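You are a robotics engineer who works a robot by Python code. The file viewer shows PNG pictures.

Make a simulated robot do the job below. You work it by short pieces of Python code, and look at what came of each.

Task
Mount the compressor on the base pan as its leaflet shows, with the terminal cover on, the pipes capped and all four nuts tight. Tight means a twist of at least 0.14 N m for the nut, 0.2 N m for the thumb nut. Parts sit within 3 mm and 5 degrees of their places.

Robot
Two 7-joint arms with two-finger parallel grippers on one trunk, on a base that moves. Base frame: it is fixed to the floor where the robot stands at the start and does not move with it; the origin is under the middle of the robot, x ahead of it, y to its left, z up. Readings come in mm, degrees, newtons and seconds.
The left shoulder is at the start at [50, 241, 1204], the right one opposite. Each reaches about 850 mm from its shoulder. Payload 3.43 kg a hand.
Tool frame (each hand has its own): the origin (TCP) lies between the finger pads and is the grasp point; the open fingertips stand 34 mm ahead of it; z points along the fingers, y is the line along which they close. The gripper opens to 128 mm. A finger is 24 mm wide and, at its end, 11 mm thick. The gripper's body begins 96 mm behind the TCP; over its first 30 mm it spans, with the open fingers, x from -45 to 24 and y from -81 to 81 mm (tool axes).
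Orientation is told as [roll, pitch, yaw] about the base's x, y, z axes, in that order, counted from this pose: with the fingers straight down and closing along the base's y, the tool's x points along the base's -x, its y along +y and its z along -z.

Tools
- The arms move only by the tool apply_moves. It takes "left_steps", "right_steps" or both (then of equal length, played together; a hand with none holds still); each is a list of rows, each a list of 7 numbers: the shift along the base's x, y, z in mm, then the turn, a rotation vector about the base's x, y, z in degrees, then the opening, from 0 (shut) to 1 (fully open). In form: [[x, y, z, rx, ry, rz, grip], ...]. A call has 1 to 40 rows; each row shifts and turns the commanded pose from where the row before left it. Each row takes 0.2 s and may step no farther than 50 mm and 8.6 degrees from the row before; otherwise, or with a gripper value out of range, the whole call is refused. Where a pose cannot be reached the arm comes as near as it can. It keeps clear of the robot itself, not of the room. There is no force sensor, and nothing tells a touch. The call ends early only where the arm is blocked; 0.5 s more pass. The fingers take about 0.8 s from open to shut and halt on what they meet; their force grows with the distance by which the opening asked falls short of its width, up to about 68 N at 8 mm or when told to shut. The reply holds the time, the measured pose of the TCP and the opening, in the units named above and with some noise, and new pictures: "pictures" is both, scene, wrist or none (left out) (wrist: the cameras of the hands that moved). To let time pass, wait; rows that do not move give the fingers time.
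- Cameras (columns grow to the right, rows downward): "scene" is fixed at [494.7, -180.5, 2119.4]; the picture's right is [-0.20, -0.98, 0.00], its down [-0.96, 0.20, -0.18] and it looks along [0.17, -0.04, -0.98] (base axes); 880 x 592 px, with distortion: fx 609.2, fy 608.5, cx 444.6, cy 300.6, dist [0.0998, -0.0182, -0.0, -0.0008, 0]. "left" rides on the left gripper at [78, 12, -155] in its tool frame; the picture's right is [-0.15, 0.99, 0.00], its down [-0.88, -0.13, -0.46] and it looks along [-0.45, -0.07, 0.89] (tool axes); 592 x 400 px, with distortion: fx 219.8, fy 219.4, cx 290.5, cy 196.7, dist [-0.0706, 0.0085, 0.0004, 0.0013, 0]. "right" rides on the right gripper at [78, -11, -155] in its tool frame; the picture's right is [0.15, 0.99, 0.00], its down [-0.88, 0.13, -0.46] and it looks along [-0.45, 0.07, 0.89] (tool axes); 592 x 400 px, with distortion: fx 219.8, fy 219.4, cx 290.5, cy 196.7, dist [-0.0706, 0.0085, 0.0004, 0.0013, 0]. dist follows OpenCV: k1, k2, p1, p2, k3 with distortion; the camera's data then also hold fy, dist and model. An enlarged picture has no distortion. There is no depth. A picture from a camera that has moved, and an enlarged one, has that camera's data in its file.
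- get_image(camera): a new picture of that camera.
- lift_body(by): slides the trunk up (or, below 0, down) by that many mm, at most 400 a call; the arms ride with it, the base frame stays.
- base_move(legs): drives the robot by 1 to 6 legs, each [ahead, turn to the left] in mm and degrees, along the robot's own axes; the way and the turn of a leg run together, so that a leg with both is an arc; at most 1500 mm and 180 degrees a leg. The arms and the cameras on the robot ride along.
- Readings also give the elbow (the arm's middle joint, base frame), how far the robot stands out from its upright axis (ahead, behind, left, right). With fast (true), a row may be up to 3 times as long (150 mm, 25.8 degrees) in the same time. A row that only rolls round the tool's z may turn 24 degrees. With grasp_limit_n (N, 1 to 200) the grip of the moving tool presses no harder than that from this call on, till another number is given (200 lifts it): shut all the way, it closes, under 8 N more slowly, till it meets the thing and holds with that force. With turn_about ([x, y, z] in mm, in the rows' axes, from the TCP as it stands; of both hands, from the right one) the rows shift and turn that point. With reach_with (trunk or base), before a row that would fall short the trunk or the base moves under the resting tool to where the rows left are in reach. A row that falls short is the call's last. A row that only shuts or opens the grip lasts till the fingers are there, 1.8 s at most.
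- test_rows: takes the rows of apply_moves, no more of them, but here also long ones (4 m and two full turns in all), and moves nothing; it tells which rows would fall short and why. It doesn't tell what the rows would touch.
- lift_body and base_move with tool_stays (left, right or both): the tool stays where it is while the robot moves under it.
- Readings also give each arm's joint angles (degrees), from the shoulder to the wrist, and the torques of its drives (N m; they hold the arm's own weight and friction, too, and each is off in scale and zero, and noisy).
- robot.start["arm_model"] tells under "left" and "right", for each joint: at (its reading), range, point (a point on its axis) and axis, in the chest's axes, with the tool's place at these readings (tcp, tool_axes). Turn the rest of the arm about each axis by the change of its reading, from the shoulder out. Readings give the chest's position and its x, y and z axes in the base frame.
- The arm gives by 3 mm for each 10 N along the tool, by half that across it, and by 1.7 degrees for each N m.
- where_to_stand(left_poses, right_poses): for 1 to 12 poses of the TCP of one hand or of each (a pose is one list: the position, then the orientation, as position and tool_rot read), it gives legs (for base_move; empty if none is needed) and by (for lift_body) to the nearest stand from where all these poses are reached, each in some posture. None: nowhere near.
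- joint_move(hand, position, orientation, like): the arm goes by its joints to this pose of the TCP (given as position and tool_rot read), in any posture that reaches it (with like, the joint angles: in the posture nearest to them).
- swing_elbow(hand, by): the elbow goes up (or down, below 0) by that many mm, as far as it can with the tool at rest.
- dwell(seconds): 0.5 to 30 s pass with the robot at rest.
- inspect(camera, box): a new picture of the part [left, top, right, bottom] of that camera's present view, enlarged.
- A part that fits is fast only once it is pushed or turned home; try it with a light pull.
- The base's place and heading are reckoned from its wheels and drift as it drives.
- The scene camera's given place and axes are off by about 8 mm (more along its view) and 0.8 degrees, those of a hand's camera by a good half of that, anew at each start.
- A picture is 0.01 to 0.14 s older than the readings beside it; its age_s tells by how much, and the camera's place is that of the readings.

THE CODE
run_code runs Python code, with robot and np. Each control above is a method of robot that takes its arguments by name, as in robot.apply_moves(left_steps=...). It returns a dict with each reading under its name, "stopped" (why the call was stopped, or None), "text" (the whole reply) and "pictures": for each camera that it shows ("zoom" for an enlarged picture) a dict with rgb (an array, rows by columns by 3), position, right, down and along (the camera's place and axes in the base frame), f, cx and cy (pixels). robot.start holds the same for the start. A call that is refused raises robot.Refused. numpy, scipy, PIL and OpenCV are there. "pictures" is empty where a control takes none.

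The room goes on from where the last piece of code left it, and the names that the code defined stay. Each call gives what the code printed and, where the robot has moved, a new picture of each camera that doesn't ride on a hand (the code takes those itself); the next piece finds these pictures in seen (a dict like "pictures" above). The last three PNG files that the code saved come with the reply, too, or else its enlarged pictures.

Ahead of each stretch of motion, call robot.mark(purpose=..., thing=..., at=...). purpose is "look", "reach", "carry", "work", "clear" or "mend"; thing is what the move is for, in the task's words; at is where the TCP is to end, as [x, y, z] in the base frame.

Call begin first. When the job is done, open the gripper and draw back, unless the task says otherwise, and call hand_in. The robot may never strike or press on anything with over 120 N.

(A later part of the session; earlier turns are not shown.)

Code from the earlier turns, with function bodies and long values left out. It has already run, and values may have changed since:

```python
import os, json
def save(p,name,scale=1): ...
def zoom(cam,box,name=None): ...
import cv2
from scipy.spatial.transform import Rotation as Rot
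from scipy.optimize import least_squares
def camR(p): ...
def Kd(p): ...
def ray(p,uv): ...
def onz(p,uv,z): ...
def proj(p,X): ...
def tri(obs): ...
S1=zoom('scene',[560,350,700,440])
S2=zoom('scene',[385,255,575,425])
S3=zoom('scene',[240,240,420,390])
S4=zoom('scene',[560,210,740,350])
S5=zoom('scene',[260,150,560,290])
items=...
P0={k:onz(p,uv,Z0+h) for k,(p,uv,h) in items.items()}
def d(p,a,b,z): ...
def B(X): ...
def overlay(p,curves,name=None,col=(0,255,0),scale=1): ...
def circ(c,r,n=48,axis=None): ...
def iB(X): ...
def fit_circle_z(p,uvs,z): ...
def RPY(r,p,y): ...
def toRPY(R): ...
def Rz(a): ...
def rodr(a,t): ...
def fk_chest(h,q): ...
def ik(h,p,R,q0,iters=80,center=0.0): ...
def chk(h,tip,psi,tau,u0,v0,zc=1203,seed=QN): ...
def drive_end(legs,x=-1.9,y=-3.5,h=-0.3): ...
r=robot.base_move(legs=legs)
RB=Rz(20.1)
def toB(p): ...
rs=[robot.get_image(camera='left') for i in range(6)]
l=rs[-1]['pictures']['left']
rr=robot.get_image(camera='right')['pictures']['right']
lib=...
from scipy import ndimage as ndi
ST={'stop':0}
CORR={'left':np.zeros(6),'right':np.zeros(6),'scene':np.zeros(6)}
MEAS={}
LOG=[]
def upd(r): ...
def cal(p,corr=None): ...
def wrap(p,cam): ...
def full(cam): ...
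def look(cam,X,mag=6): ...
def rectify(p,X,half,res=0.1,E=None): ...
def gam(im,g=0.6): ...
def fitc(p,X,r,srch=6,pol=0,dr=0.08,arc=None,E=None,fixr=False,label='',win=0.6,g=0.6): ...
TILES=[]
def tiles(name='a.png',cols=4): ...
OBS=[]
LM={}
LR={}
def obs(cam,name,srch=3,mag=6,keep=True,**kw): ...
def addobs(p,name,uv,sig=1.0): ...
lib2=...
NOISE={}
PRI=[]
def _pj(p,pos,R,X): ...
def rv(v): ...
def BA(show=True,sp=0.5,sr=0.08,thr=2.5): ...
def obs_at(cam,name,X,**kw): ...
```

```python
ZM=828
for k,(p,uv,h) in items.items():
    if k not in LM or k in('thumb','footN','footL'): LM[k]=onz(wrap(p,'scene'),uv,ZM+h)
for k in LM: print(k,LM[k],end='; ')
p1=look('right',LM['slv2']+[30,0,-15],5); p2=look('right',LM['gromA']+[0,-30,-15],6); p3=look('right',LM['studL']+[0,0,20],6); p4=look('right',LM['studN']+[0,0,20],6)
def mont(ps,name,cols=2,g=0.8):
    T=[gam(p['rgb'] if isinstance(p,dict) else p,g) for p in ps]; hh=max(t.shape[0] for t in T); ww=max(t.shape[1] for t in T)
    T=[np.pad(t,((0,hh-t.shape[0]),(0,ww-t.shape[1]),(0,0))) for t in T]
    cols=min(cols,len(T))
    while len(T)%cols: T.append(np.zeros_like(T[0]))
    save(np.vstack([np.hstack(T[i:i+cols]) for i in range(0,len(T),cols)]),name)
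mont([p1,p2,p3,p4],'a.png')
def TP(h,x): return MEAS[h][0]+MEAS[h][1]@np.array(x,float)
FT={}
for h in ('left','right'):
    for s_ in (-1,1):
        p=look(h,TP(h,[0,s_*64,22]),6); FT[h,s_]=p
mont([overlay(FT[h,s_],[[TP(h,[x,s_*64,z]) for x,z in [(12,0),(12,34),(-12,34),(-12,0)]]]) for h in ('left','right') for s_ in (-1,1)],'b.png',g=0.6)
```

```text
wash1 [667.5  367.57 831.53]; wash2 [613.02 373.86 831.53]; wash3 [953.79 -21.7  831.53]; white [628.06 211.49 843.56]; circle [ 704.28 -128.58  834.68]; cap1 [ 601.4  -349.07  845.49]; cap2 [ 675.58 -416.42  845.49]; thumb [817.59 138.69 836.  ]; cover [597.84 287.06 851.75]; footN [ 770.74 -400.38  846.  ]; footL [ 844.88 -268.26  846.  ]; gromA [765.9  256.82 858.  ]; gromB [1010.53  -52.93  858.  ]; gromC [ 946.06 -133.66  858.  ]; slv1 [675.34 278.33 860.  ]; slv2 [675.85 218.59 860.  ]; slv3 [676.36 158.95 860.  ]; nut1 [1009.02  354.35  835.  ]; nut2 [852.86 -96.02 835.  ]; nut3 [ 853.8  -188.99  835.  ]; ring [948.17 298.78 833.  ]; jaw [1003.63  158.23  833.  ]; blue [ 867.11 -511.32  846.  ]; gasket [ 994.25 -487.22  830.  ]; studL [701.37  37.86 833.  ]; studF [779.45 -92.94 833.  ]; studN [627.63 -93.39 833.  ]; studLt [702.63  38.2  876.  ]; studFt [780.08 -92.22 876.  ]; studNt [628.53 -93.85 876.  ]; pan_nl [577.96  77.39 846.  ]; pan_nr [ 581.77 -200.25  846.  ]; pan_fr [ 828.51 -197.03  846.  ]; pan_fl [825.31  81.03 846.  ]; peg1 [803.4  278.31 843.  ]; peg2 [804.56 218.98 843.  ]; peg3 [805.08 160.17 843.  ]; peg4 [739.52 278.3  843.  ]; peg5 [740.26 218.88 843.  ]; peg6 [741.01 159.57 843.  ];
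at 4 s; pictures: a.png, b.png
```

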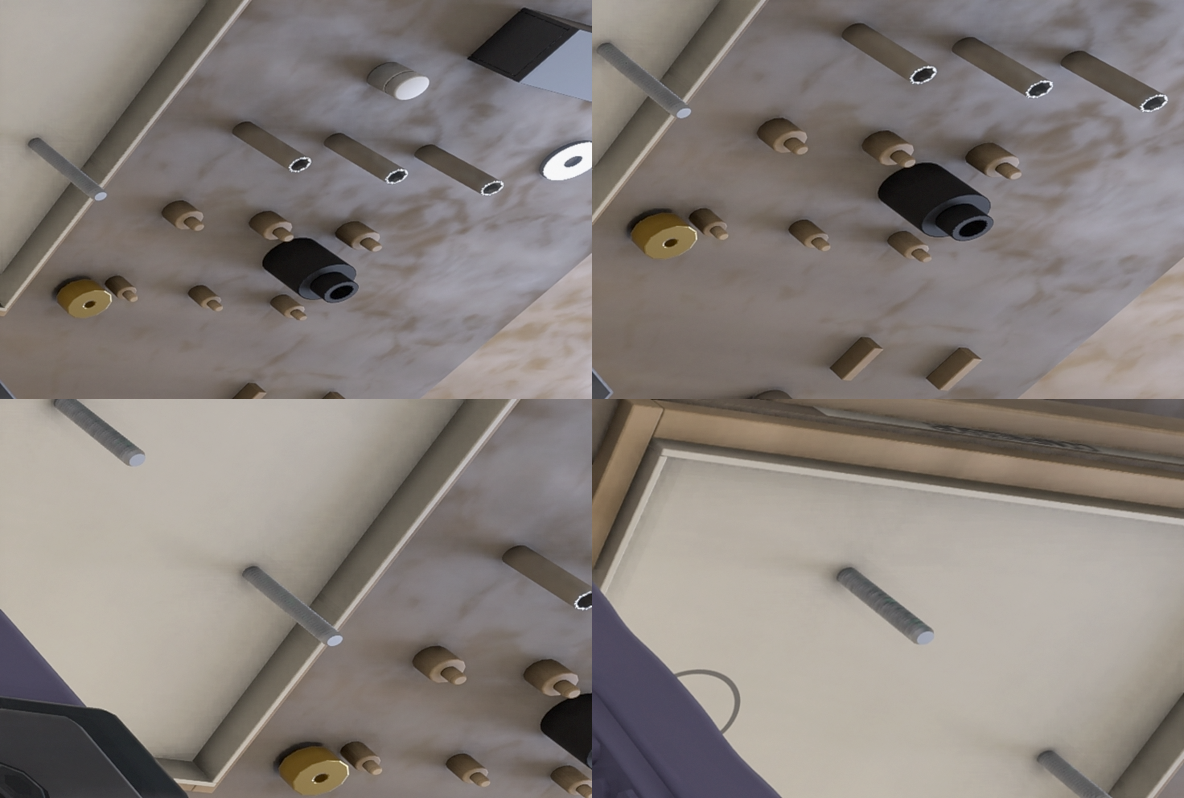

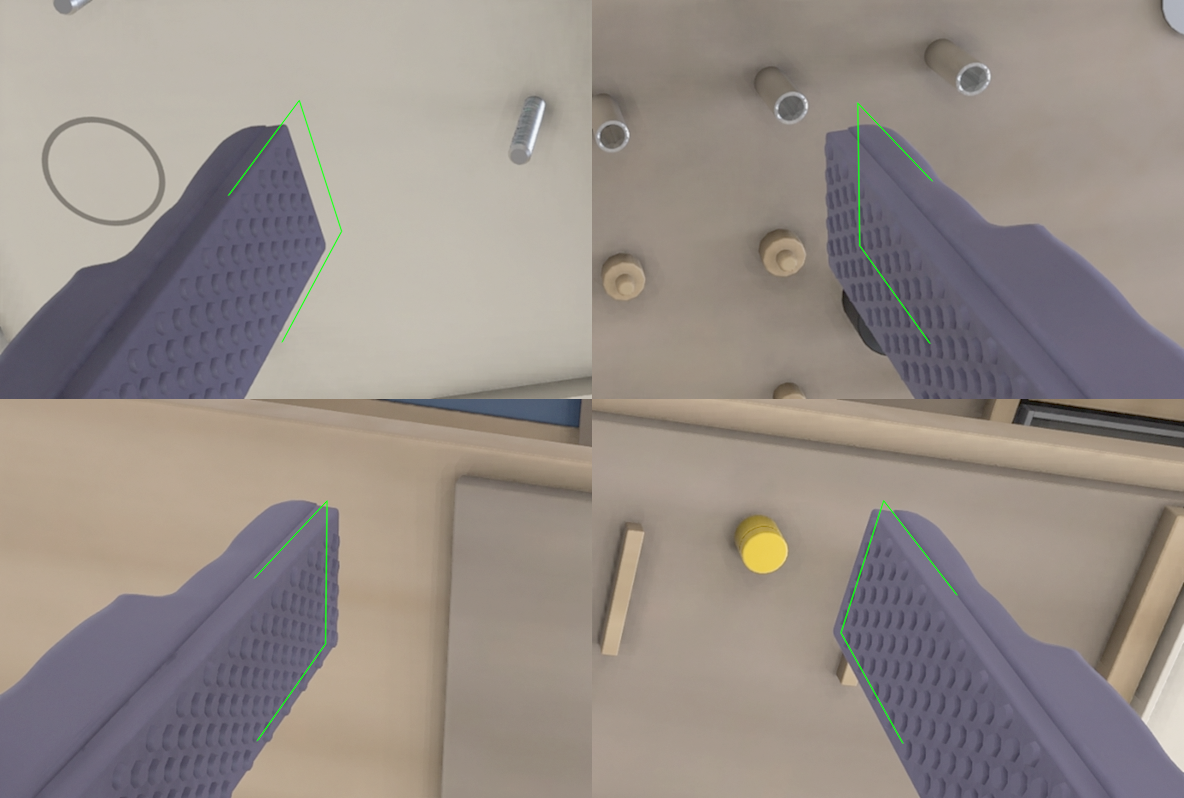

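```python
lib2=lib2.replace("names=sorted({o['name'] for o in O})","names=sorted({o['name'] for o in O}|set(EXTRA))").replace("NOISE={}; TOOLLM={}; PRI=[]","")
EXTRA=['finger']; LM['finger']=np.array([11.,63.5,34]); exec(lib2); open('lib2.py','w').write(lib2)
CAMT={'left':(np.array([77.15,10.95,-155.6]),None),'right':(np.array([77.8,-12.2,-155.2]),None)}
for h,sg in (('left',1),('right',-1)):
    f=full(h); CAMT[h]=(CAMT[h][0],MEAS[h][1].T@f['R0'])
FC=[('left',-1,1,(288,126)),('left',-1,-1,(326,247)),('left',1,1,(235,132)),('left',1,-1,(237,265)),('right',-1,1,(338,109)),('right',-1,-1,(337,243)),('right',1,1,(280,110)),('right',1,-1,(242,233))]
def pri_f(L,C):
    w,g,z=L('finger'); out=[(z-34)/0.3,(g-63.7)/0.7,(w-11.5)/1]
    for h,sy,sx,uv in FC:
        k=C(h); p0,R=CAMT[h]; out+=list((_pj(FT[h,sy],p0+R@k[:3],R@rv(k[3:]),np.array([sx*w,sy*g,z]))-uv)/3)
    return out
PRI.append(pri_f)
for k in ('slv1','slv2','slv3'): LR[k]=(5.8,{'dr':0.06,'pol':1})
for k in ('studLt','studFt','studNt'): LR[k]=(3.7,{'dr':0.1})
for k in ('gromA','gromB','gromC'): LR[k]=(5.9,{'dr':0.08,'g':0.4})
def man(p,name,uv,sig=1.5): addobs(p,name,uv,sig)
man(p2,'slv3',(331,74)); man(p2,'slv2',(447,88)); man(p2,'slv1',(562,103)); man(p2,'gromA',(380,226)); man(p2,'thumb',(78,243)); man(p1,'white',(412,87)); man(p1,'wash1',(573,162)); man(p3,'studLt',(334,240)); man(p4,'studNt',(333,237))
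pl=FT['left',1]; man(pl,'slv1',(381,78)); man(pl,'slv2',(199,107)); man(pl,'slv3',(20,135)); man(FT['left',-1],'studLt',(519,156))
for k,Sx in [('slv1',S3),('slv2',S3),('slv3',S3),('gromA',S3),('gromB',S5),('gromC',S5),('studLt',S2),('studFt',S2),('studNt',S2)]:
    p=wrap(Sx,'scene'); f=fitc(p,LM[k],LR[k][0],srch=1.5,label='s '+k,**LR[k][1]); addobs(p,k,f['uv'],1.0); print(k,f['C'],f['r'],f['sd'])
PRI.append(lambda L,C:[(L('slv1')[2]-L('slv2')[2])/0.1,(L('slv3')[2]-L('slv2')[2])/0.1,(L('studLt')[2]-L('studNt')[2])/0.1,(L('studLt')[2]-L('studFt')[2])/0.1,(L('gromA')[2]-L('gromB')[2])/0.1,(L('gromA')[2]-L('gromC')[2])/0.1])
BA(); tiles('a.png',5)
```

```text
slv1 [675.44 278.51 860.  ] 5.427290497687259 0.06384199273736897
slv2 [676.12 218.9  860.  ] 5.422411268255685 0.04100537243771328
slv3 [676.76 159.29 860.  ] 5.4479058434473515 0.052262364156559896
gromA [766.3  258.28 858.  ] 5.938341496237795 0.06266716079758908
gromB [1010.12  -52.33  858.  ] 5.869190542574309 0.0786884617397834
gromC [ 945.16 -133.44  858.  ] 5.8227491011450745 0.10438759890675328
studLt [703.23  38.75 876.  ] 3.3189942706801006 0.06738435176834799
studFt [780.75 -92.44 876.  ] 3.2203372058962443 0.12269772761576463
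studNt [629.2  -93.44 876.  ] 3.478096558180135 0.07592308428325623
BA rms 0.17 n 42
left [ 3.79 -4.77 -2.09  0.33  0.12  0.36] [0.79 0.97 1.64 0.25 0.19 0.13]
right [-0.41  1.17 -1.85  0.13 -0.26 -0.39] [0.68 0.96 1.64 0.25 0.16 0.13]
scene [ 2.39  0.43  9.5   0.85  0.34 -0.93] [6.35 9.93 2.92 0.46 0.29 0.13]
cap1 [ 599.88 -349.17  841.55] [1.35 0.86 2.16]
cap2 [ 674.86 -416.9   841.54] [1.49 0.92 2.17]
circle [ 703.09 -126.73  830.48] [1.4  1.07 2.19]
cover [594.47 291.53 849.73] [1.62 1.83 4.31]
finger [11.31 63.11 34.01] [0.2  0.48 0.3 ]
footL [ 844.62 -266.31  845.52] [16.77 14.03 66.79]
footN [ 770.2  -399.14  845.52] [12.86 21.04 66.79]
gromA [764.16 263.4  854.92] [1.86 1.55 2.66]
gromB [1011.07  -49.05  854.92] [2.47 1.58 2.67]
gromC [ 945.74 -130.97  854.92] [2.1  1.56 2.67]
slv1 [672.62 283.2  857.97] [1.67 1.37 2.38]
slv2 [673.4  223.16 857.96] [1.59 1.18 2.38]
slv3 [674.16 163.11 857.96] [1.52 1.04 2.37]
studFt [779.35 -89.92 875.32] [1.48 1.21 1.85]
studLt [701.09  41.5  875.32] [1.35 0.97 1.85]
studNt [626.75 -91.26 875.32] [1.22 0.94 1.84]
thumb [815.31 142.47 838.11] [1.81 1.29 2.53]
wash1 [664.54 373.05 828.55] [1.86 1.97 2.99]
wash2 [609.64 379.23 828.55] [1.75 1.97 2.99]
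wash3 [954.12 -18.3  828.55] [2.39 1.41 2.99]
white [625.2  215.86 840.34] [1.52 1.15 2.49]
at 4 s; pictures: a.png
```

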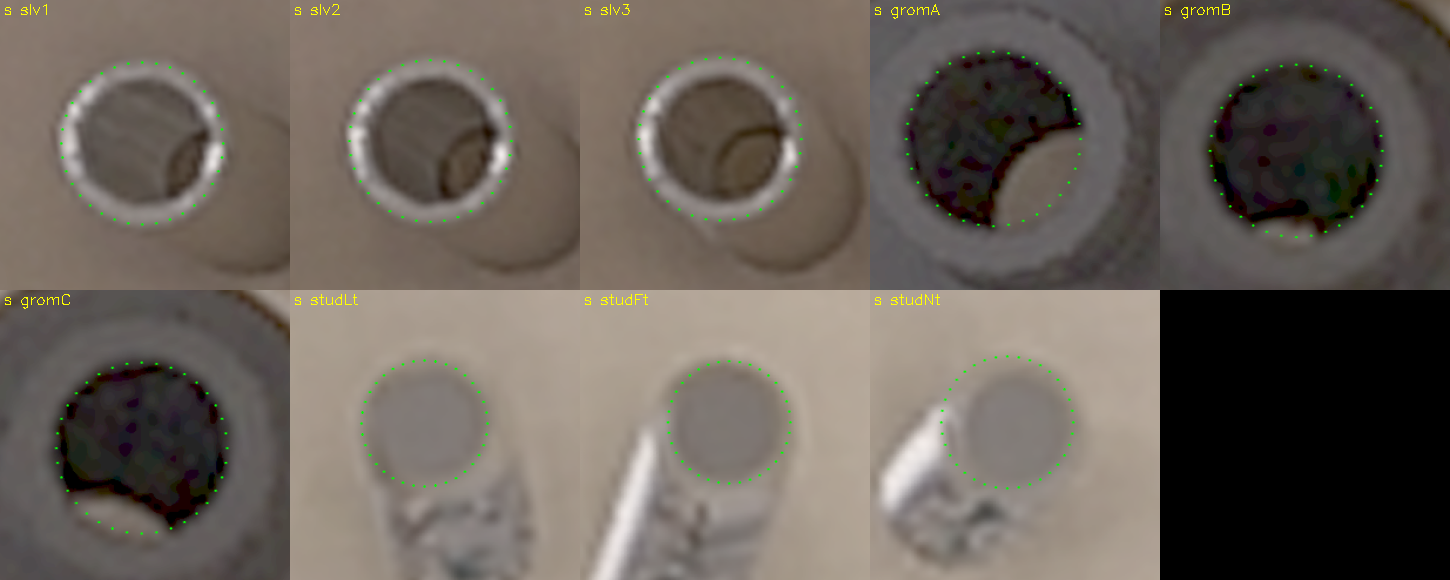

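```python
lib3=r'''
from scipy.spatial.transform import Slerp
def ORI(psi,tau=0,roll=0): return RPY(roll,-tau,psi)
def tipP(tip,R,ahead=34): return np.array(tip,float)-ahead*R[:,2]
def plan(h,wps,smooth=True):
    """wps: (pos,R or None,gap or None,speed). The gap is set from the start of that leg."""
    p,R,g=CMD[h]; Ps=[p];Rs=[R];ts=[0.];Gs=[]
    for w in wps:
        p1=np.array(w[0],float); R1=w[1] if len(w)>1 and w[1] is not None else Rs[-1]
        if len(w)>2 and w[2] is not None: g=w[2]
        v=w[3] if len(w)>3 else 42
        ang=np.degrees(np.linalg.norm(Rot.from_matrix(R1@Rs[-1].T).as_rotvec()))
        ts.append(ts[-1]+max(np.linalg.norm(p1-Ps[-1])/v,ang/(w[4] if len(w)>4 else 8.0),1e-3)); Ps.append(p1);Rs.append(R1);Gs.append(g)
    n=max(1,int(np.ceil(ts[-1]-1e-6))); t=np.linspace(0,ts[-1],n+1); Ps=np.array(Ps)
    P=np.stack([np.interp(t,ts,Ps[:,k]) for k in range(3)],1); Q=Slerp(ts,Rot.from_matrix(np.array(Rs)))(np.clip(t,0,ts[-1])).as_quat()
    G=[Gs[min(np.searchsorted(ts,x-1e-6)-1,len(Gs)-1)] for x in t[1:]]
    for i in range(1,len(Q)):
        if Q[i]@Q[i-1]<0: Q[i]*=-1
    if smooth and n>1:
        def sm(A):
            A=np.vstack([A[:1],A[:1],A,A[-1:],A[-1:]]); return .25*A[:-2]+.5*A[1:-1]+.25*A[2:]
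        P=sm(P);Q=sm(Q);G=[G[0]]+G+[G[-1]]
    return P,Rot.from_quat(Q).as_matrix(),G
def rows_of(P,R,G):
    return [[float(x) for x in (*(RB.T@(P[i+1]-P[i])),*(RB.T@np.degrees(Rot.from_matrix(R[i+1]@R[i].T).as_rotvec())),min(1,G[i]/128))] for i in range(len(G))]
def rep(h):
    p,R,g=MEAS[h]; pc,Rc,gc=CMD[h]; r=ST['r']
    print(h,'tcp',p,'tip',p+34*R[:,2],'rpy',toRPY(R),'gap',g,'| meas-cmd',p-pc,np.degrees(Rot.from_matrix(R@Rc.T).as_rotvec()),'q',np.round(r[h+'_joint angles']).astype(int),'chest z',r['chest position'][2])
def test(h,wps,smooth=True):
    rows=rows_of(*plan(h,wps,smooth)); t=robot.test_rows(**{h+'_steps':rows[:40]}); print(len(rows),'rows:',t['text']); return t
def play(paths,quiet=False,**kw):
    n=max(len(v[2]) for v in paths.values()); rows={}
    for h,(P,R,G) in paths.items():
        rw=rows_of(P,R,G); rows[h]=rw+[[0,0,0,0,0,0,rw[-1][6]]]*(n-len(rw))
    for i in range(0,n,40):
        r=robot.apply_moves(**{h+'_steps':rw[i:i+40] for h,rw in rows.items()},**kw); upd(r)
        for h,(P,R,G) in paths.items():
            k=min(i+40,len(G)); CMD[h]=(P[k].copy(),R[k].copy(),G[k-1]); LOG.append((h,ST['stop'],CMD[h],MEAS[h],r[h+'_joint angles'],r[h+'_joint torques']))
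        if r['stopped']:
            print('STOPPED',r['stopped']); print(r['text'])
            for h in paths: CMD[h]=(MEAS[h][0].copy(),MEAS[h][1].copy(),CMD[h][2])
            raise RuntimeError('stopped')
    if not quiet:
        for h in paths: rep(h)
    return r
def go(h,wps,smooth=True,**kw): return play({h:plan(h,wps,smooth)},**kw)
def grip(h,gap,lim=None,**kw):
    p,R,g=CMD[h]
    if lim: kw['grasp_limit_n']=lim
    return play({h:(np.array([p,p]),np.array([R,R]),[gap])},**kw)
def mark(purpose,thing,at): robot.mark(purpose=purpose,thing=thing,at=[round(float(x),1) for x in RB.T@np.array(at,float)])
'''
exec(lib3); open('lib3.py','w').write(lib3)
CMD={}
for h in ('left','right'):
    f=full(h); R_=MEAS[h][1]; CMD[h]=((MEAS[h][0]+f['p0']-R_@CAMT[h][0])/2,R_.copy(),128)
ZM=826.5
Rg=ORI(0); tg=tipP([*LM['gromA'][:2],ZM+10],Rg)
w=[(tg+[0,0,55],Rg,56)]
t=test('left',w); print({k:v for k,v in t.items() if k!='text'})
mark('reach','grommet',tg); go('left',w)
for k in ['gromA','slv1','slv2','slv3','wash1','wash2','white','cover']: obs('left',k,srch=4)
tiles('a.png'); save(full('left'),'b.png',1.5)
```

```text
9 rows: every row is in reach
{'stopped': None, 'every row is in reach': '', 'pictures': {}}
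left tcp [764.53 262.85 926.7 ] tip [764.42 262.85 892.7 ] rpy [ 0.   0.2 -0. ] gap 56.7 | meas-cmd [ 0.37 -0.55  1.2 ] [ 0.   0.2 -0. ] q [ 89  51 -95  92  89 -84  41] chest z 1201.2
42 left gromA [764.15 262.21 854.92] d [-0.02 -1.2 ] r 6.17 sd 0.04 n 79
43 left slv1 [672.18 282.22 857.97] d [-0.44 -0.98] r 5.60 sd 0.02 n 81
44 left slv2 [672.99 222.18 857.96] d [-0.42 -0.98] r 5.57 sd 0.04 n 79
45 left slv3 [673.87 162.08 857.96] d [-0.29 -1.04] r 5.60 sd 0.04 n 84
46 left wash1 [663.98 372.36 828.55] d [-0.55 -0.7 ] r 14.93 sd 0.04 n 90
47 left wash2 [609.14 378.67 828.55] d [-0.5  -0.56] r 14.88 sd 0.05 n 44
48 left white [624.9  215.2  840.34] d [-0.3  -0.66] r 8.39 sd 0.02 n 89
49 left cover [590.19 287.82 849.73] d [-4.28 -3.71] r 3.73 sd 0.13 n 44
at 6 s; pictures: scene, a.png, b.png
```

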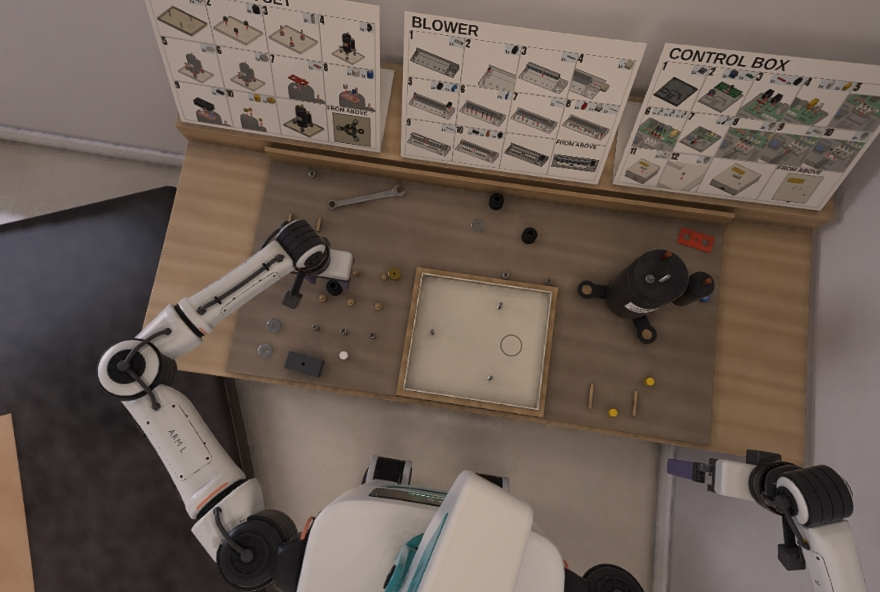

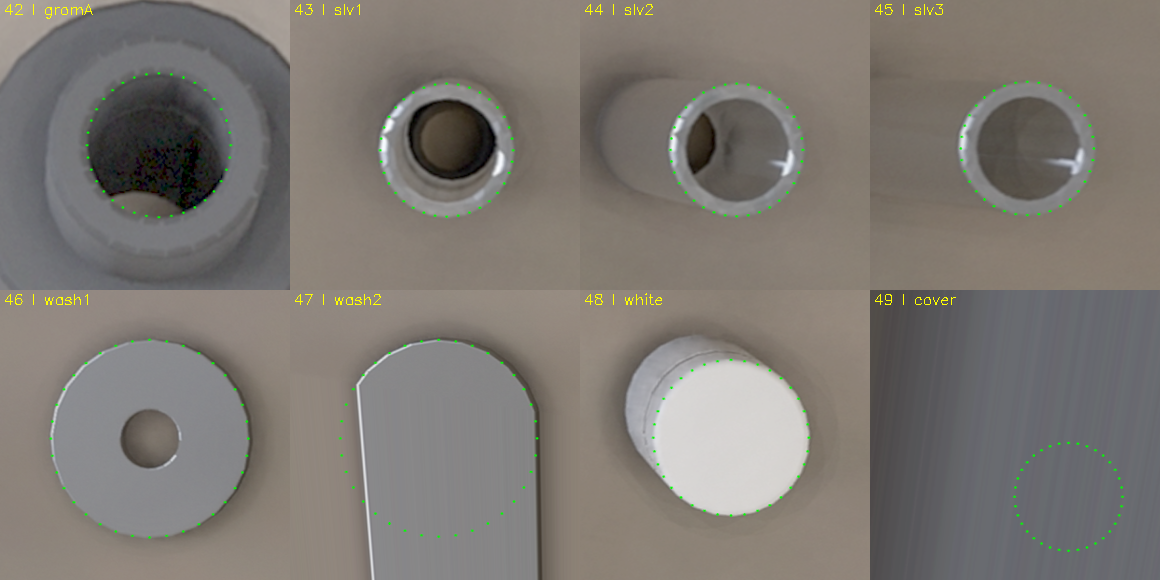

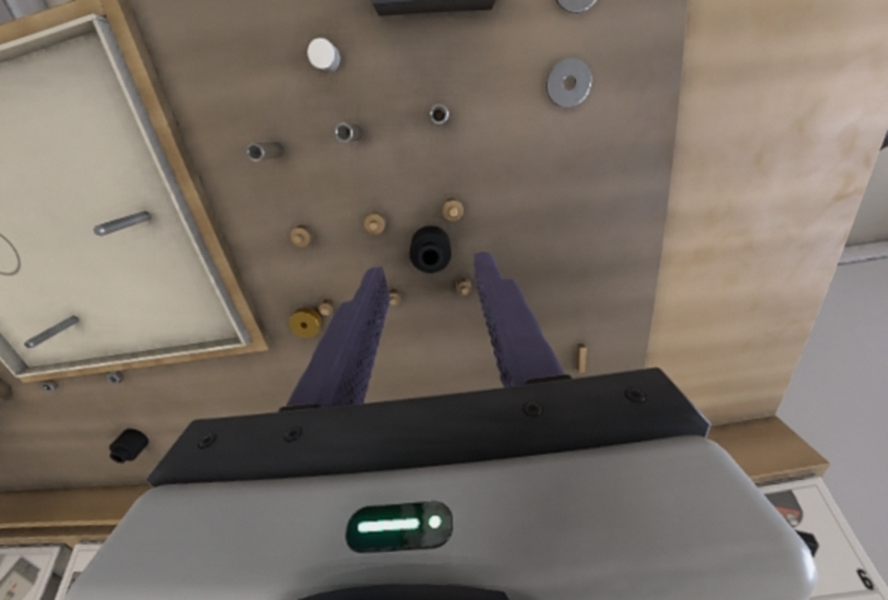

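```python
OBS[47]['on']=False; OBS[49]['on']=False
LR['slv1']=LR['slv2']=LR['slv3']=(5.6,{'dr':0.04,'pol':1}); LR['wash1']=LR['wash2']=LR['wash3']=(14.9,{'pol':1,'dr':0.03}); LR['white']=(8.4,{'pol':1,'dr':0.04})
for k in ('gromA','gromB','gromC'): LR[k]=(6.1,{'dr':0.04,'g':0.4})
for k in ('studLt','studFt','studNt'): LR[k]=(3.4,{'dr':0.12})
for k in ['studLt','studFt','thumb','gromB']: obs('left',k,srch=2.5)
BA(['gromA','wash1','studLt','studFt','slv1','finger'])
Rg=ORI(0); tg=tipP([*LM['gromA'][:2],ZM+10],Rg)
go('left',[(tg,Rg,None,22)])
for k in ['gromA','slv1','slv2','slv3','studLt','thumb']: obs('left',k,srch=2)
BA(['gromA','wash1','studLt','studFt','slv1','finger'])
tiles('a.png',5)
mont([look('left',TP('left',[0,0,25]),3)],'b.png',g=0.6)
```

```text
50 left studLt [700.65  39.51 875.32] d [-0.44 -2.  ] r 2.94 sd 0.03 n 65
51 left studFt [778.97 -91.6  875.32] d [-0.38 -1.68] r 2.91 sd 0.03 n 86
52 left thumb [815.23 141.1  838.11] d [-0.08 -1.37] r 3.28 sd 0.02 n 90
53 left gromB [1008.62  -47.58  854.92] d [-2.45  1.47] r 6.37 sd 0.16 n 62
BA rms 0.25 n 52
left [ 4.11 -5.39 -1.79  0.17  0.03  0.32] [0.5  0.57 1.62 0.14 0.11 0.09]
right [-0.04  0.81 -1.96  0.02 -0.35 -0.43] [0.53 0.83 1.64 0.21 0.12 0.11]
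scene [ 2.03 -0.12 10.26  0.82  0.39 -0.94] [4.79 6.92 2.24 0.32 0.21 0.09]
gromA [764.47 262.29 854.88] [0.86 0.56 1.69]
wash1 [664.67 371.99 828.41] [0.89 0.8  1.91]
studLt [701.02  40.67 876.08] [0.81 0.55 1.54]
studFt [779.21 -90.76 876.09] [0.89 0.82 1.55]
slv1 [672.72 282.22 857.97] [0.83 0.55 1.62]
finger [11.31 63.07 34.01] [0.2  0.48 0.3 ]
left tcp [763.62 261.56 871.7 ] tip [763.5  261.62 837.7 ] rpy [ 0.1  0.2 -0. ] gap 56.7 | meas-cmd [-0.84 -0.73  1.2 ] [ 0.1  0.2 -0. ] q [ 82  49 -96  90  85 -78  41] chest z 1201.2
54 left gromA [763.   263.84 854.88] d [-1.47  1.56] r 6.21 sd 0.02 n 77
55 left slv1 [671.02 283.91 857.97] d [-1.7   1.69] r 5.57 sd 0.02 n 76
56 left slv2 [671.86 224.01 857.96] d [-1.66  1.67] r 5.57 sd 0.03 n 76
57 left slv3 [672.65 164.07 857.96] d [-1.73  1.71] r 5.59 sd 0.05 n 84
58 left studLt [699.23  42.7  876.08] d [-1.79  2.03] r 2.94 sd 0.02 n 64
59 left thumb [813.5  143.16 838.83] d [-1.84  1.66] r 3.29 sd 0.02 n 90
BA rms 0.28 n 58
left [ 3.93 -5.07 -1.87  0.26  0.08  0.26] [0.46 0.52 1.62 0.12 0.1  0.09]
right [-0.23  0.93 -1.91  0.06 -0.29 -0.47] [0.52 0.81 1.64 0.2  0.11 0.11]
scene [ 3.27 -1.57 10.06  0.74  0.31 -0.99] [4.69 6.81 2.19 0.31 0.2  0.09]
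gromA [763.89 262.95 854.68] [0.79 0.44 1.63]
wash1 [663.73 372.7  828.33] [0.82 0.69 1.84]
studLt [700.53  41.11 875.91] [0.75 0.5  1.52]
studFt [778.86 -90.11 875.92] [0.85 0.77 1.52]
slv1 [671.86 282.85 857.92] [0.76 0.44 1.57]
finger [11.31 63.08 34.01] [0.2  0.48 0.3 ]
at 7 s; pictures: scene, a.png, b.png
```

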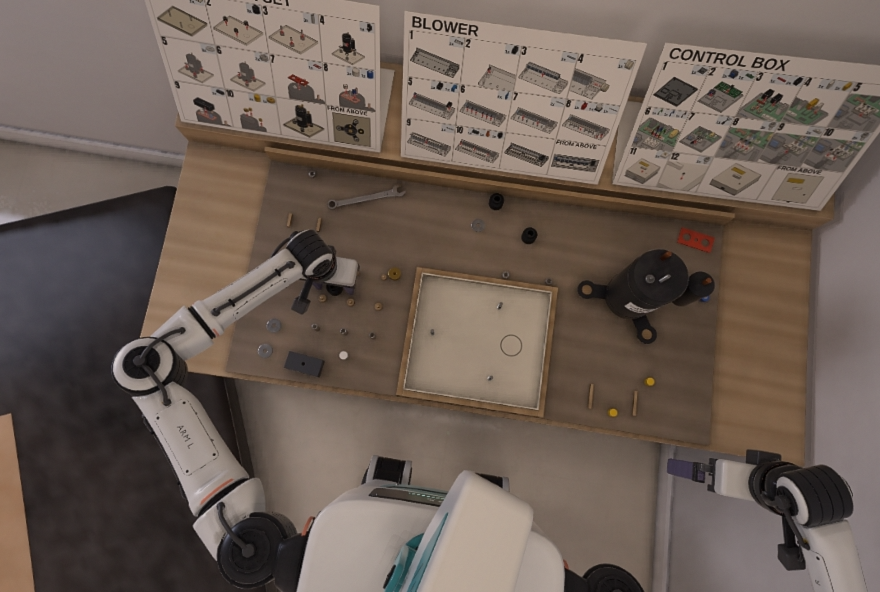

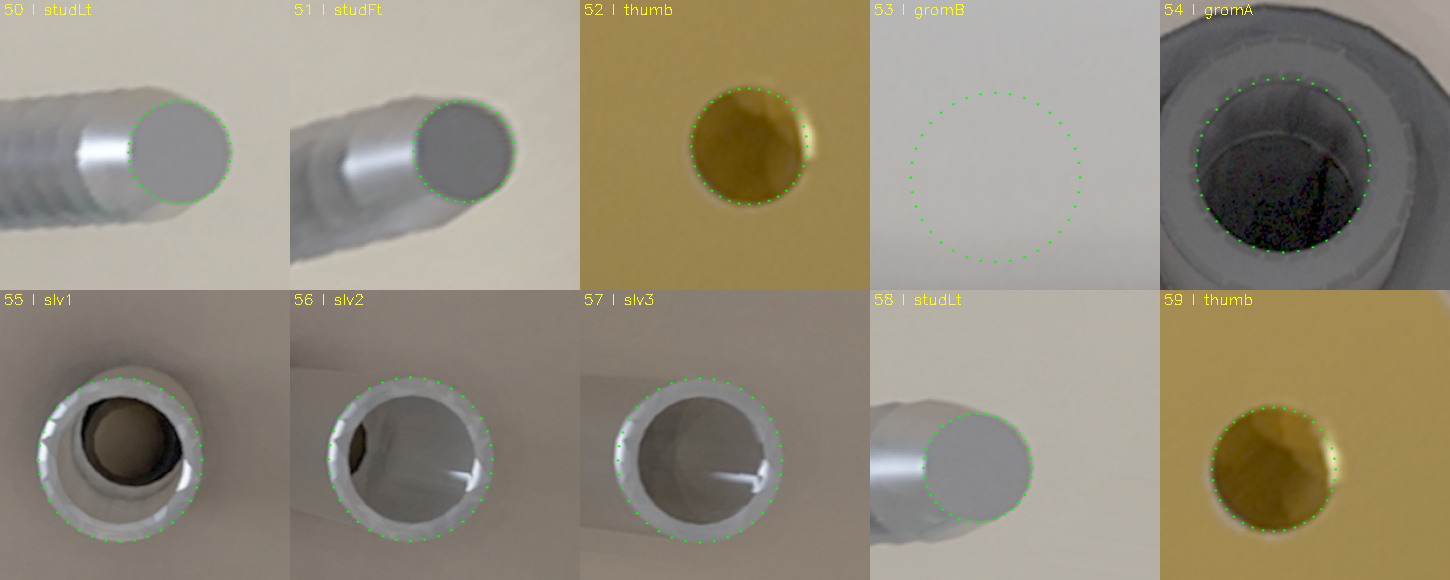

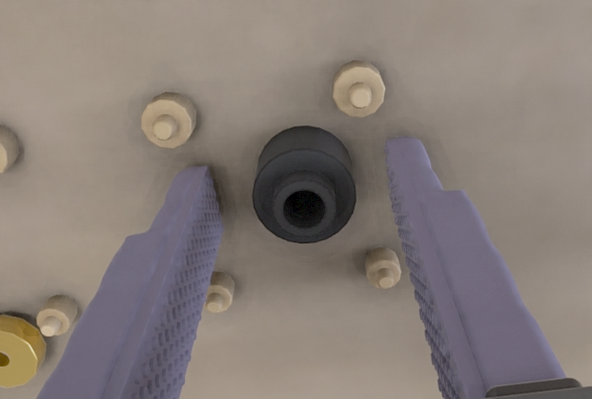

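```python
OBS[53]['on']=False
def campose_tool(h,p0,R0): 
    R=R0@CAMT[h][1].T; return p0-R@CAMT[h][0],R
def rvd(Ra,Rb): return np.degrees(Rot.from_matrix(Ra@Rb.T).as_rotvec())
BA(False,sp=0.7,sr=0.1)
for h,st,cmd,meas,q,tq in LOG:
    p=[o['p'] for o in OBS if o['p']['cam']==h and o['p']['stop']==st][0]
    tp,tR=campose_tool(h,p['p0'],p['R0']); nz=NOISE[h,st]
    print(st,'read',meas[0]-cmd[0],rvd(meas[1],cmd[1]),'cam',tp-cmd[0],rvd(tR,cmd[1]),'vis',tp+nz[:3]-cmd[0],rvd(rv(nz[3:])@tR,cmd[1]))
    print({(tuple(o['p']['p0'].round(2))) for o in OBS if o['p']['cam']==h and o['p']['stop']==st})
grip('left',0,lim=20)
for k in ['gromA','slv1','slv3','studLt']: obs('left',k,srch=2,keep=False)
tiles('a.png')
```

```text
BA rms 0.21 n 57
2 read [ 0.37 -0.55  1.2 ] [ 0.   0.2 -0. ] cam [-0.43 -0.43  1.24] [ 0.07  0.33 -0.01] vis [-0.86  0.32  1.01] [ 0.08  0.33 -0.01]
{(np.float64(687.5), np.float64(273.74), np.float64(1082.8))}
3 read [-0.84 -0.73  1.2 ] [ 0.1  0.2 -0. ] cam [-1.12  0.56  0.7 ] [0.19 0.34 0.  ] vis [-0.41 -0.28  0.67] [0.16 0.34 0.02]
{(np.float64(687.13), np.float64(273.28), np.float64(1027.3))}
left tcp [763.88 261.44 871.8 ] tip [763.76 261.5  837.8 ] rpy [ 0.1  0.2 -0. ] gap 30.9 | meas-cmd [-0.59 -0.85  1.3 ] [ 0.1  0.2 -0. ] q [ 82  49 -96  90  85 -78  41] chest z 1201.2
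60 left gromA [762.85 262.22 855.72] d [-0.5 -0.8] r 6.21 sd 0.04 n 80
60 left slv1 [671.02 283.76 858.37] d [-0.7   0.87] r 5.58 sd 0.02 n 77
60 left slv3 [672.82 163.93 858.35] d [-0.71  0.91] r 5.59 sd 0.05 n 84
60 left studLt [699.61  42.08 875.97] d [-0.76  0.89] r 2.95 sd 0.03 n 68
at 10 s; pictures: scene, a.png
```

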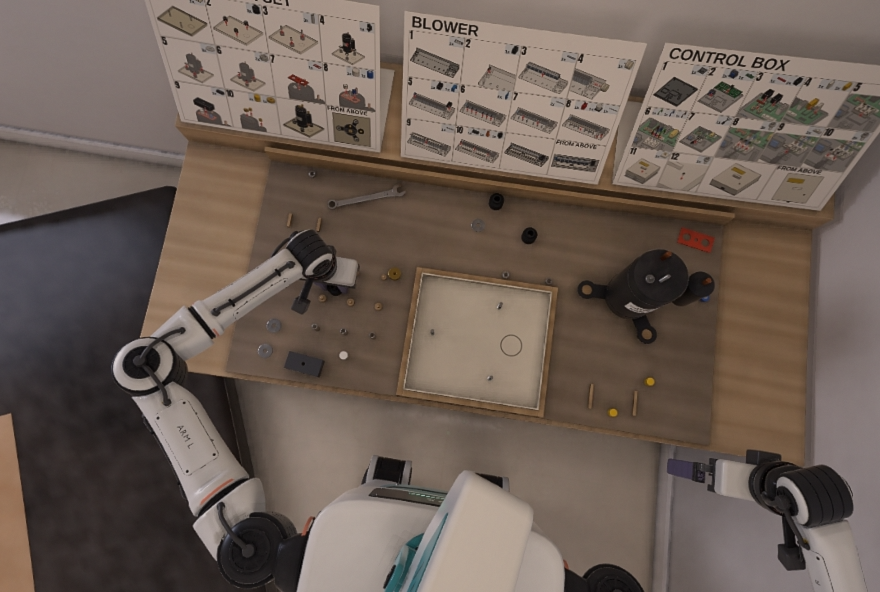

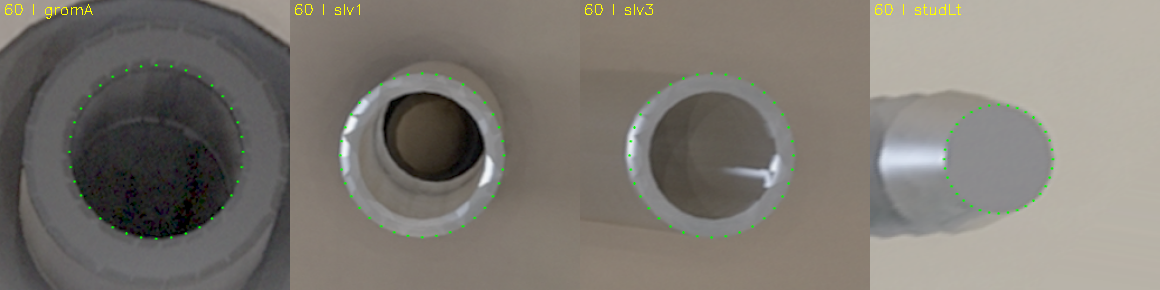

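```python
lib4=r'''
def skew(a): return np.array([[0,-a[2],a[1]],[a[2],0,-a[0]],[-a[1],a[0],0]])
def pose_of(p):
    c=p['cam']; k=CORR[c]; R=p['R0']; pos=p['p0']; nz=NOISE.get((c,p['stop']))
    if nz is not None:
        tcp=p['tool'][0]; Rn=rv(nz[3:]); pos=tcp+Rn@(pos-tcp)+nz[:3]; R=Rn@R
    return pos+R@k[:3],R@rv(k[3:])
def cal(p):
    q=dict(p); pos,R=pose_of(p); q['position']=pos; q['right'],q['down'],q['along']=R.T; return q
def BA(show=False,sp=0.7,sr=0.1,thr=3):
    O=[o for o in OBS if o['on']]; D=np.pi/180
    names=sorted({o['name'] for o in O}|set(EXTRA)); stops=sorted({(o['p']['cam'],o['p']['stop']) for o in O if o['p']['cam']!='scene'})
    cams=['left','right','scene']; ix={}; n=0
    for c in cams: ix[c]=n; n+=6
    for k in names: ix['#'+k]=n; n+=3
    n0=n
    for s in stops: ix[s]=n; n+=6; NOISE.setdefault(s,np.zeros(6))
    L0={k:LM[k].copy() for k in names}
    def pri(): return np.concatenate([np.atleast_1d(f(lambda k:LM[k],lambda c:CORR[c])) for f in PRI])
    for it in range(8):
        A=np.zeros((n,n)); b=np.zeros(n); pose={}; E=[]
        for o in O:
            p=o['p']; c=p['cam']; key=(c,p['stop'])
            if key not in pose: pose[key]=pose_of(p)
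            pos,R=pose[key]; X=LM[o['name']]; cc=(X-pos)@R
            e=(np.array([p['f']*cc[0]/cc[2]+p['cx'],p['f']*cc[1]/cc[2]+p['cy']])-o['uv'])/o['sig']; E.append(e)
            Jc=p['f']/cc[2]*np.array([[1,0,-cc[0]/cc[2]],[0,1,-cc[1]/cc[2]]])/o['sig']
            J=[-Jc,Jc@skew(cc)*D,Jc@R.T]; idx=list(range(ix[c],ix[c]+6))+list(range(ix['#'+o['name']],ix['#'+o['name']]+3))
            if c!='scene': J+=[-Jc@R.T,Jc@R.T@skew(X-p['tool'][0])*D]; idx+=list(range(ix[key],ix[key]+6))
            J=np.hstack(J); w=1/(1+e@e/9) if it>1 else 1
            A[np.ix_(idx,idx)]+=w*J.T@J; b[idx]-=w*J.T@e
        def reg(i,v,s):
            s=np.array(s,float); k=np.arange(i,i+len(s)); A[k,k]+=1/s**2; b[k]-=v/s**2
        for c in cams: reg(ix[c],CORR[c],[15,15,15,1,1,1] if c=='scene' else [3,3,3,.4,.4,.4])
        for s in stops: reg(ix[s],NOISE[s],[sp]*3+[sr]*3)
        for k in names: reg(ix['#'+k],LM[k]-L0[k],[100]*3)
        r0=pri(); Jp=np.zeros((len(r0),n0))
        for key,arr in [(c,CORR[c]) for c in cams[:2]]+[('#'+k,LM[k]) for k in names]:
            for j in range(len(arr)): arr[j]+=1e-3; Jp[:,ix[key]+j]=(pri()-r0)/1e-3; arr[j]-=1e-3
        A[:n0,:n0]+=Jp.T@Jp; b[:n0]-=Jp.T@r0
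        dx=np.linalg.solve(A,b)
        for c in cams: CORR[c]=CORR[c]+dx[ix[c]:ix[c]+6]
        for s in stops: NOISE[s]=NOISE[s]+dx[ix[s]:ix[s]+6]
        for k in names: LM[k]=LM[k]+dx[ix['#'+k]:ix['#'+k]+3]
        if it>2 and np.abs(dx).max()<0.005: break
    sd=np.sqrt(np.diag(np.linalg.inv(A))); E=np.array(E); msg=''
    for o,ee in zip(O,E):
        if np.linalg.norm(ee)>thr and o['p']['stop']>=ST['stop']-3: msg+=' big#%d %s %s'%([i for i,a in enumerate(OBS) if a is o][0],o['name'],ee.round(1))
    print('BA rms %.2f n %d'%(np.sqrt((E**2).mean()),len(O)),msg)
    if show:
        for k in (names+cams if show is True else show):
            if k in cams: print(' ',k,CORR[k],sd[ix[k]:ix[k]+6])
            elif '#'+k in ix: print(' ',k,LM[k],sd[ix['#'+k]:ix['#'+k]+3])
def cur(h): return pose_of(full(h))
def vtool(h):
    p=full(h); nz=NOISE.get((h,p['stop']),np.zeros(6)); tp,tR=campose_tool(h,p['p0'],p['R0']); return tp+nz[:3],rv(nz[3:])@tR
HELD={}
def hold(h,X):
    pos,R=cur(h); HELD[h]=(np.array(X,float)-pos)@R
def held(h):
    pos,R=cur(h); return pos+R@HELD[h]
def obs(cam,name,srch=2.5,mag=6,keep=True,quiet=False,sig=1.0,**kw):
    X=LM[name]; r,k0=LR[name]; k=dict(k0); k.update(kw)
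    p=look(cam,X,mag); uv=proj(p,X); Hh,W=p['rgb'].shape[:2]; m=r*p['f']/max((X-p['position'])@p['along'],1)*0.8
    if (X-p['position'])@p['along']<50 or not(m<uv[0]<W-m and m<uv[1]<Hh-m): print(name,'out of view'); return None
    f=fitc(p,X,r,srch=srch,label='%d %s %s'%(len(OBS),cam[0],name),**k)
    good=f['sd']<0.085 and f['n']>=(45 if not k.get('arc') else 20) and abs(f['r']-r)<max(0.25,r*k.get('dr',.08))
    if not quiet or not good: print(len(OBS),cam,name,'d',f['C'][:2]-X[:2],'r %.2f sd %.2f n %d'%(f['r'],f['sd'],f['n']),'' if good else 'REJECTED')
    if keep and good: addobs(p,name,f['uv'],sig)
    return f
def seeheld(h,r,upd_=True,**kw):
    X=held(h); p=look(h,X); f=fitc(p,X,r,srch=kw.pop('srch',2),label='held',**kw)
    print('held',f['C'],'slip',f['C']-X,'r %.2f sd %.2f n %d'%(f['r'],f['sd'],f['n']))
    if upd_: hold(h,f['C'])
    return f
def retire(name):
    """the part has been moved: keep its old sightings under the old name"""
    return LM[name].copy()
'''
exec(lib4); open('lib4.py','w').write(lib4)
print(full('left')['p0'])
for k in ('studLt','studFt','studNt'): LR[k]=(2.95,{'dr':0.06})
LR['circle']=(20.5,{'pol':1,'dr':0.025}); LR['thumb']=(3.28,{'dr':0.05})
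for k in ['slv1','slv2','slv3','studLt','thumb']: obs('left',k,quiet=True)
BA(['gromA','studLt','left'])
hold('left',LM['gromA']); f=seeheld('left',6.2,g=0.4,dr=0.03); TILES.clear()
off=held('left')-CMD['left'][0]; print('grommet top from tcp',off)
GH=LM['gromA'][2]-(LM['wash1'][2]-2); print('grommet height',GH)
S=LM['studLt']; end=np.array([S[0],S[1],LM['circle'][2]+GH])-off
p0=CMD['left'][0]; via=np.array([S[0]+20,S[1]+32,S[2]+12+GH])-off
mark('carry','grommet onto the left stud',end)
go('left',[([p0[0],p0[1],via[2]+3],None,None,28),(via,)])
for k in ['studLt','studFt','studNt','circle','slv3','white']: obs('left',k)
BA(['studLt','circle','left']); seeheld('left',6.2,g=0.4,dr=0.03); tiles('a.png')
```

```text
[ 687.26  273.23 1027.4 ]
BA rms 0.21 n 62 
  gromA [763.15 263.26 855.69] [0.83 0.47 1.7 ]
  studLt [700.23  41.35 875.92] [0.77 0.54 1.55]
  left [ 3.79 -4.41 -1.98  0.43  0.12  0.27] [0.5  0.63 1.63 0.15 0.11 0.1 ]
held [763.32 261.63 855.69] slip [ 0.17 -1.63  0.  ] r 6.20 sd 0.04 n 81
grommet top from tcp [ -1.15  -0.66 -14.81]
grommet height 28.652589387721832
left tcp [721.65  74.22 931.3 ] tip [721.41  74.28 897.3 ] rpy [ 0.1  0.4 -0.1] gap 30.9 | meas-cmd [ 0.27  0.22 -0.08] [ 0.1  0.4 -0.1] q [ 88  28 -94  98  88 -85  69] chest z 1206.7
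65 left studLt d [-0.68  0.59] r 2.94 sd 0.02 n 90 
66 left studFt d [-1.28  1.08] r 2.90 sd 0.04 n 71 
67 left studNt d [-0.69  0.45] r 2.93 sd 0.02 n 62 
68 left circle d [-0.81  1.44] r 20.53 sd 0.02 n 90 
69 left slv3 d [-0.65 -0.09] r 5.52 sd 0.03 n 87 
70 left white d [-0.52 -0.32] r 8.36 sd 0.03 n 90 
BA rms 0.24 n 68 
  studLt [700.17  41.55 875.87] [0.74 0.45 1.52]
  circle [ 702.65 -126.6   829.84] [0.87 0.72 1.74]
  left [ 3.7  -4.51 -2.03  0.4   0.14  0.27] [0.46 0.59 1.62 0.14 0.1  0.09]
held [720.16  74.79 915.62] slip [ 0.01 -0.01  0.  ] r 6.24 sd 0.06 n 90
at 12 s; pictures: scene, a.png
```

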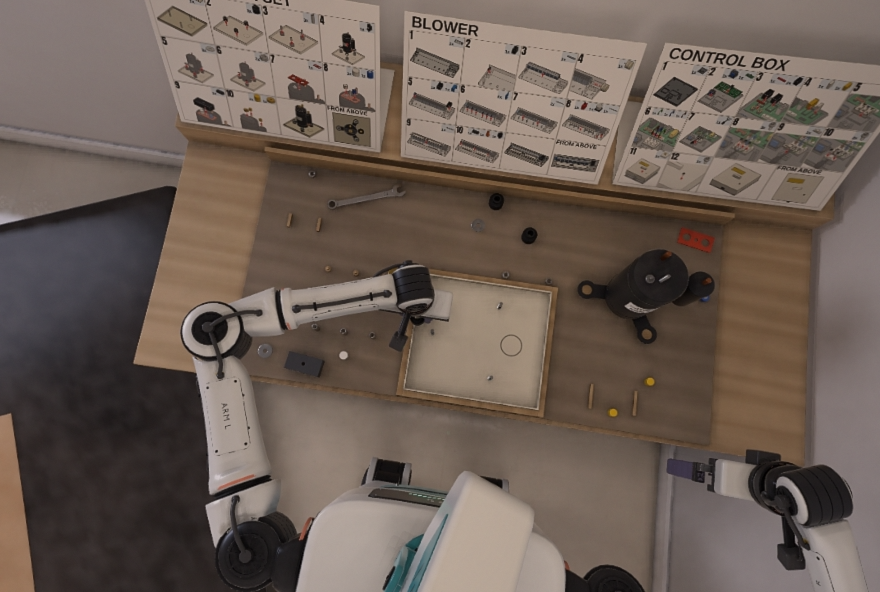

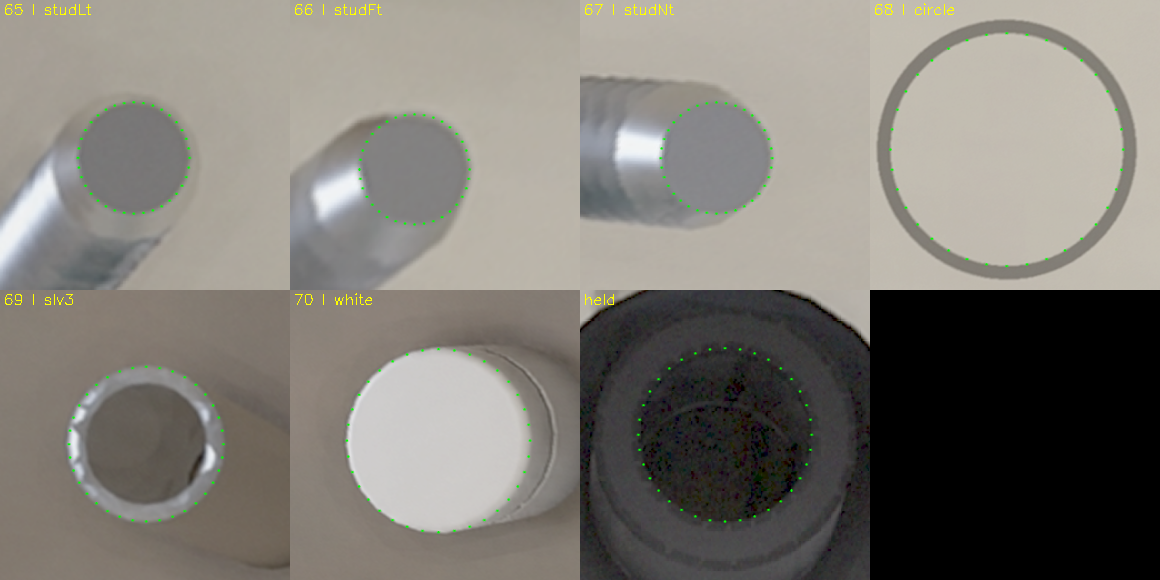

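```python
def shift_to(h,X): return CMD[h][0]+(np.array(X,float)-held(h))
S=LM['studLt']; ZF=LM['circle'][2]
a=shift_to('left',[S[0],S[1],S[2]+6+GH]); b=shift_to('left',[S[0],S[1],ZF+GH+5])
go('left',[(a,None,None,20),(a-[0,0,5],None,None,6),(b,None,None,14)])
for k in ['studLt','studFt','studNt','circle','slv3','white']: obs('left',k,quiet=True)
BA(['studLt']); seeheld('left',6.2,g=0.4,dr=0.03,arc=[(-20,200)]); print('to stud',LM['studLt']-held('left')); tiles('a.png')
mont([look('left',held('left'),6)],'b.png',g=0.5)
```

```text
left tcp [701.85  41.31 879.5 ] tip [701.67  41.31 845.5 ] rpy [ 0.   0.3 -0.1] gap 30.9 | meas-cmd [0.47 0.55 0.24] [ 0.   0.3 -0.1] q [ 82  24 -97  97  82 -81  75] chest z 1206.6
71 left studLt d [-1.09  0.15] r 3.99 sd 0.03 n 77 REJECTED
71 left studFt d [ 1.81 -1.89] r 3.08 sd 0.16 n 73 REJECTED
BA rms 0.23 n 72 
  studLt [700.09  41.53 875.9 ] [0.72 0.42 1.51]
held [699.95  41.52 864.15] slip [-0.23 -0.02  0.  ] r 6.12 sd 0.02 n 65
to stud [ 0.14  0.01 11.74]
at 14 s; pictures: scene, a.png, b.png
```

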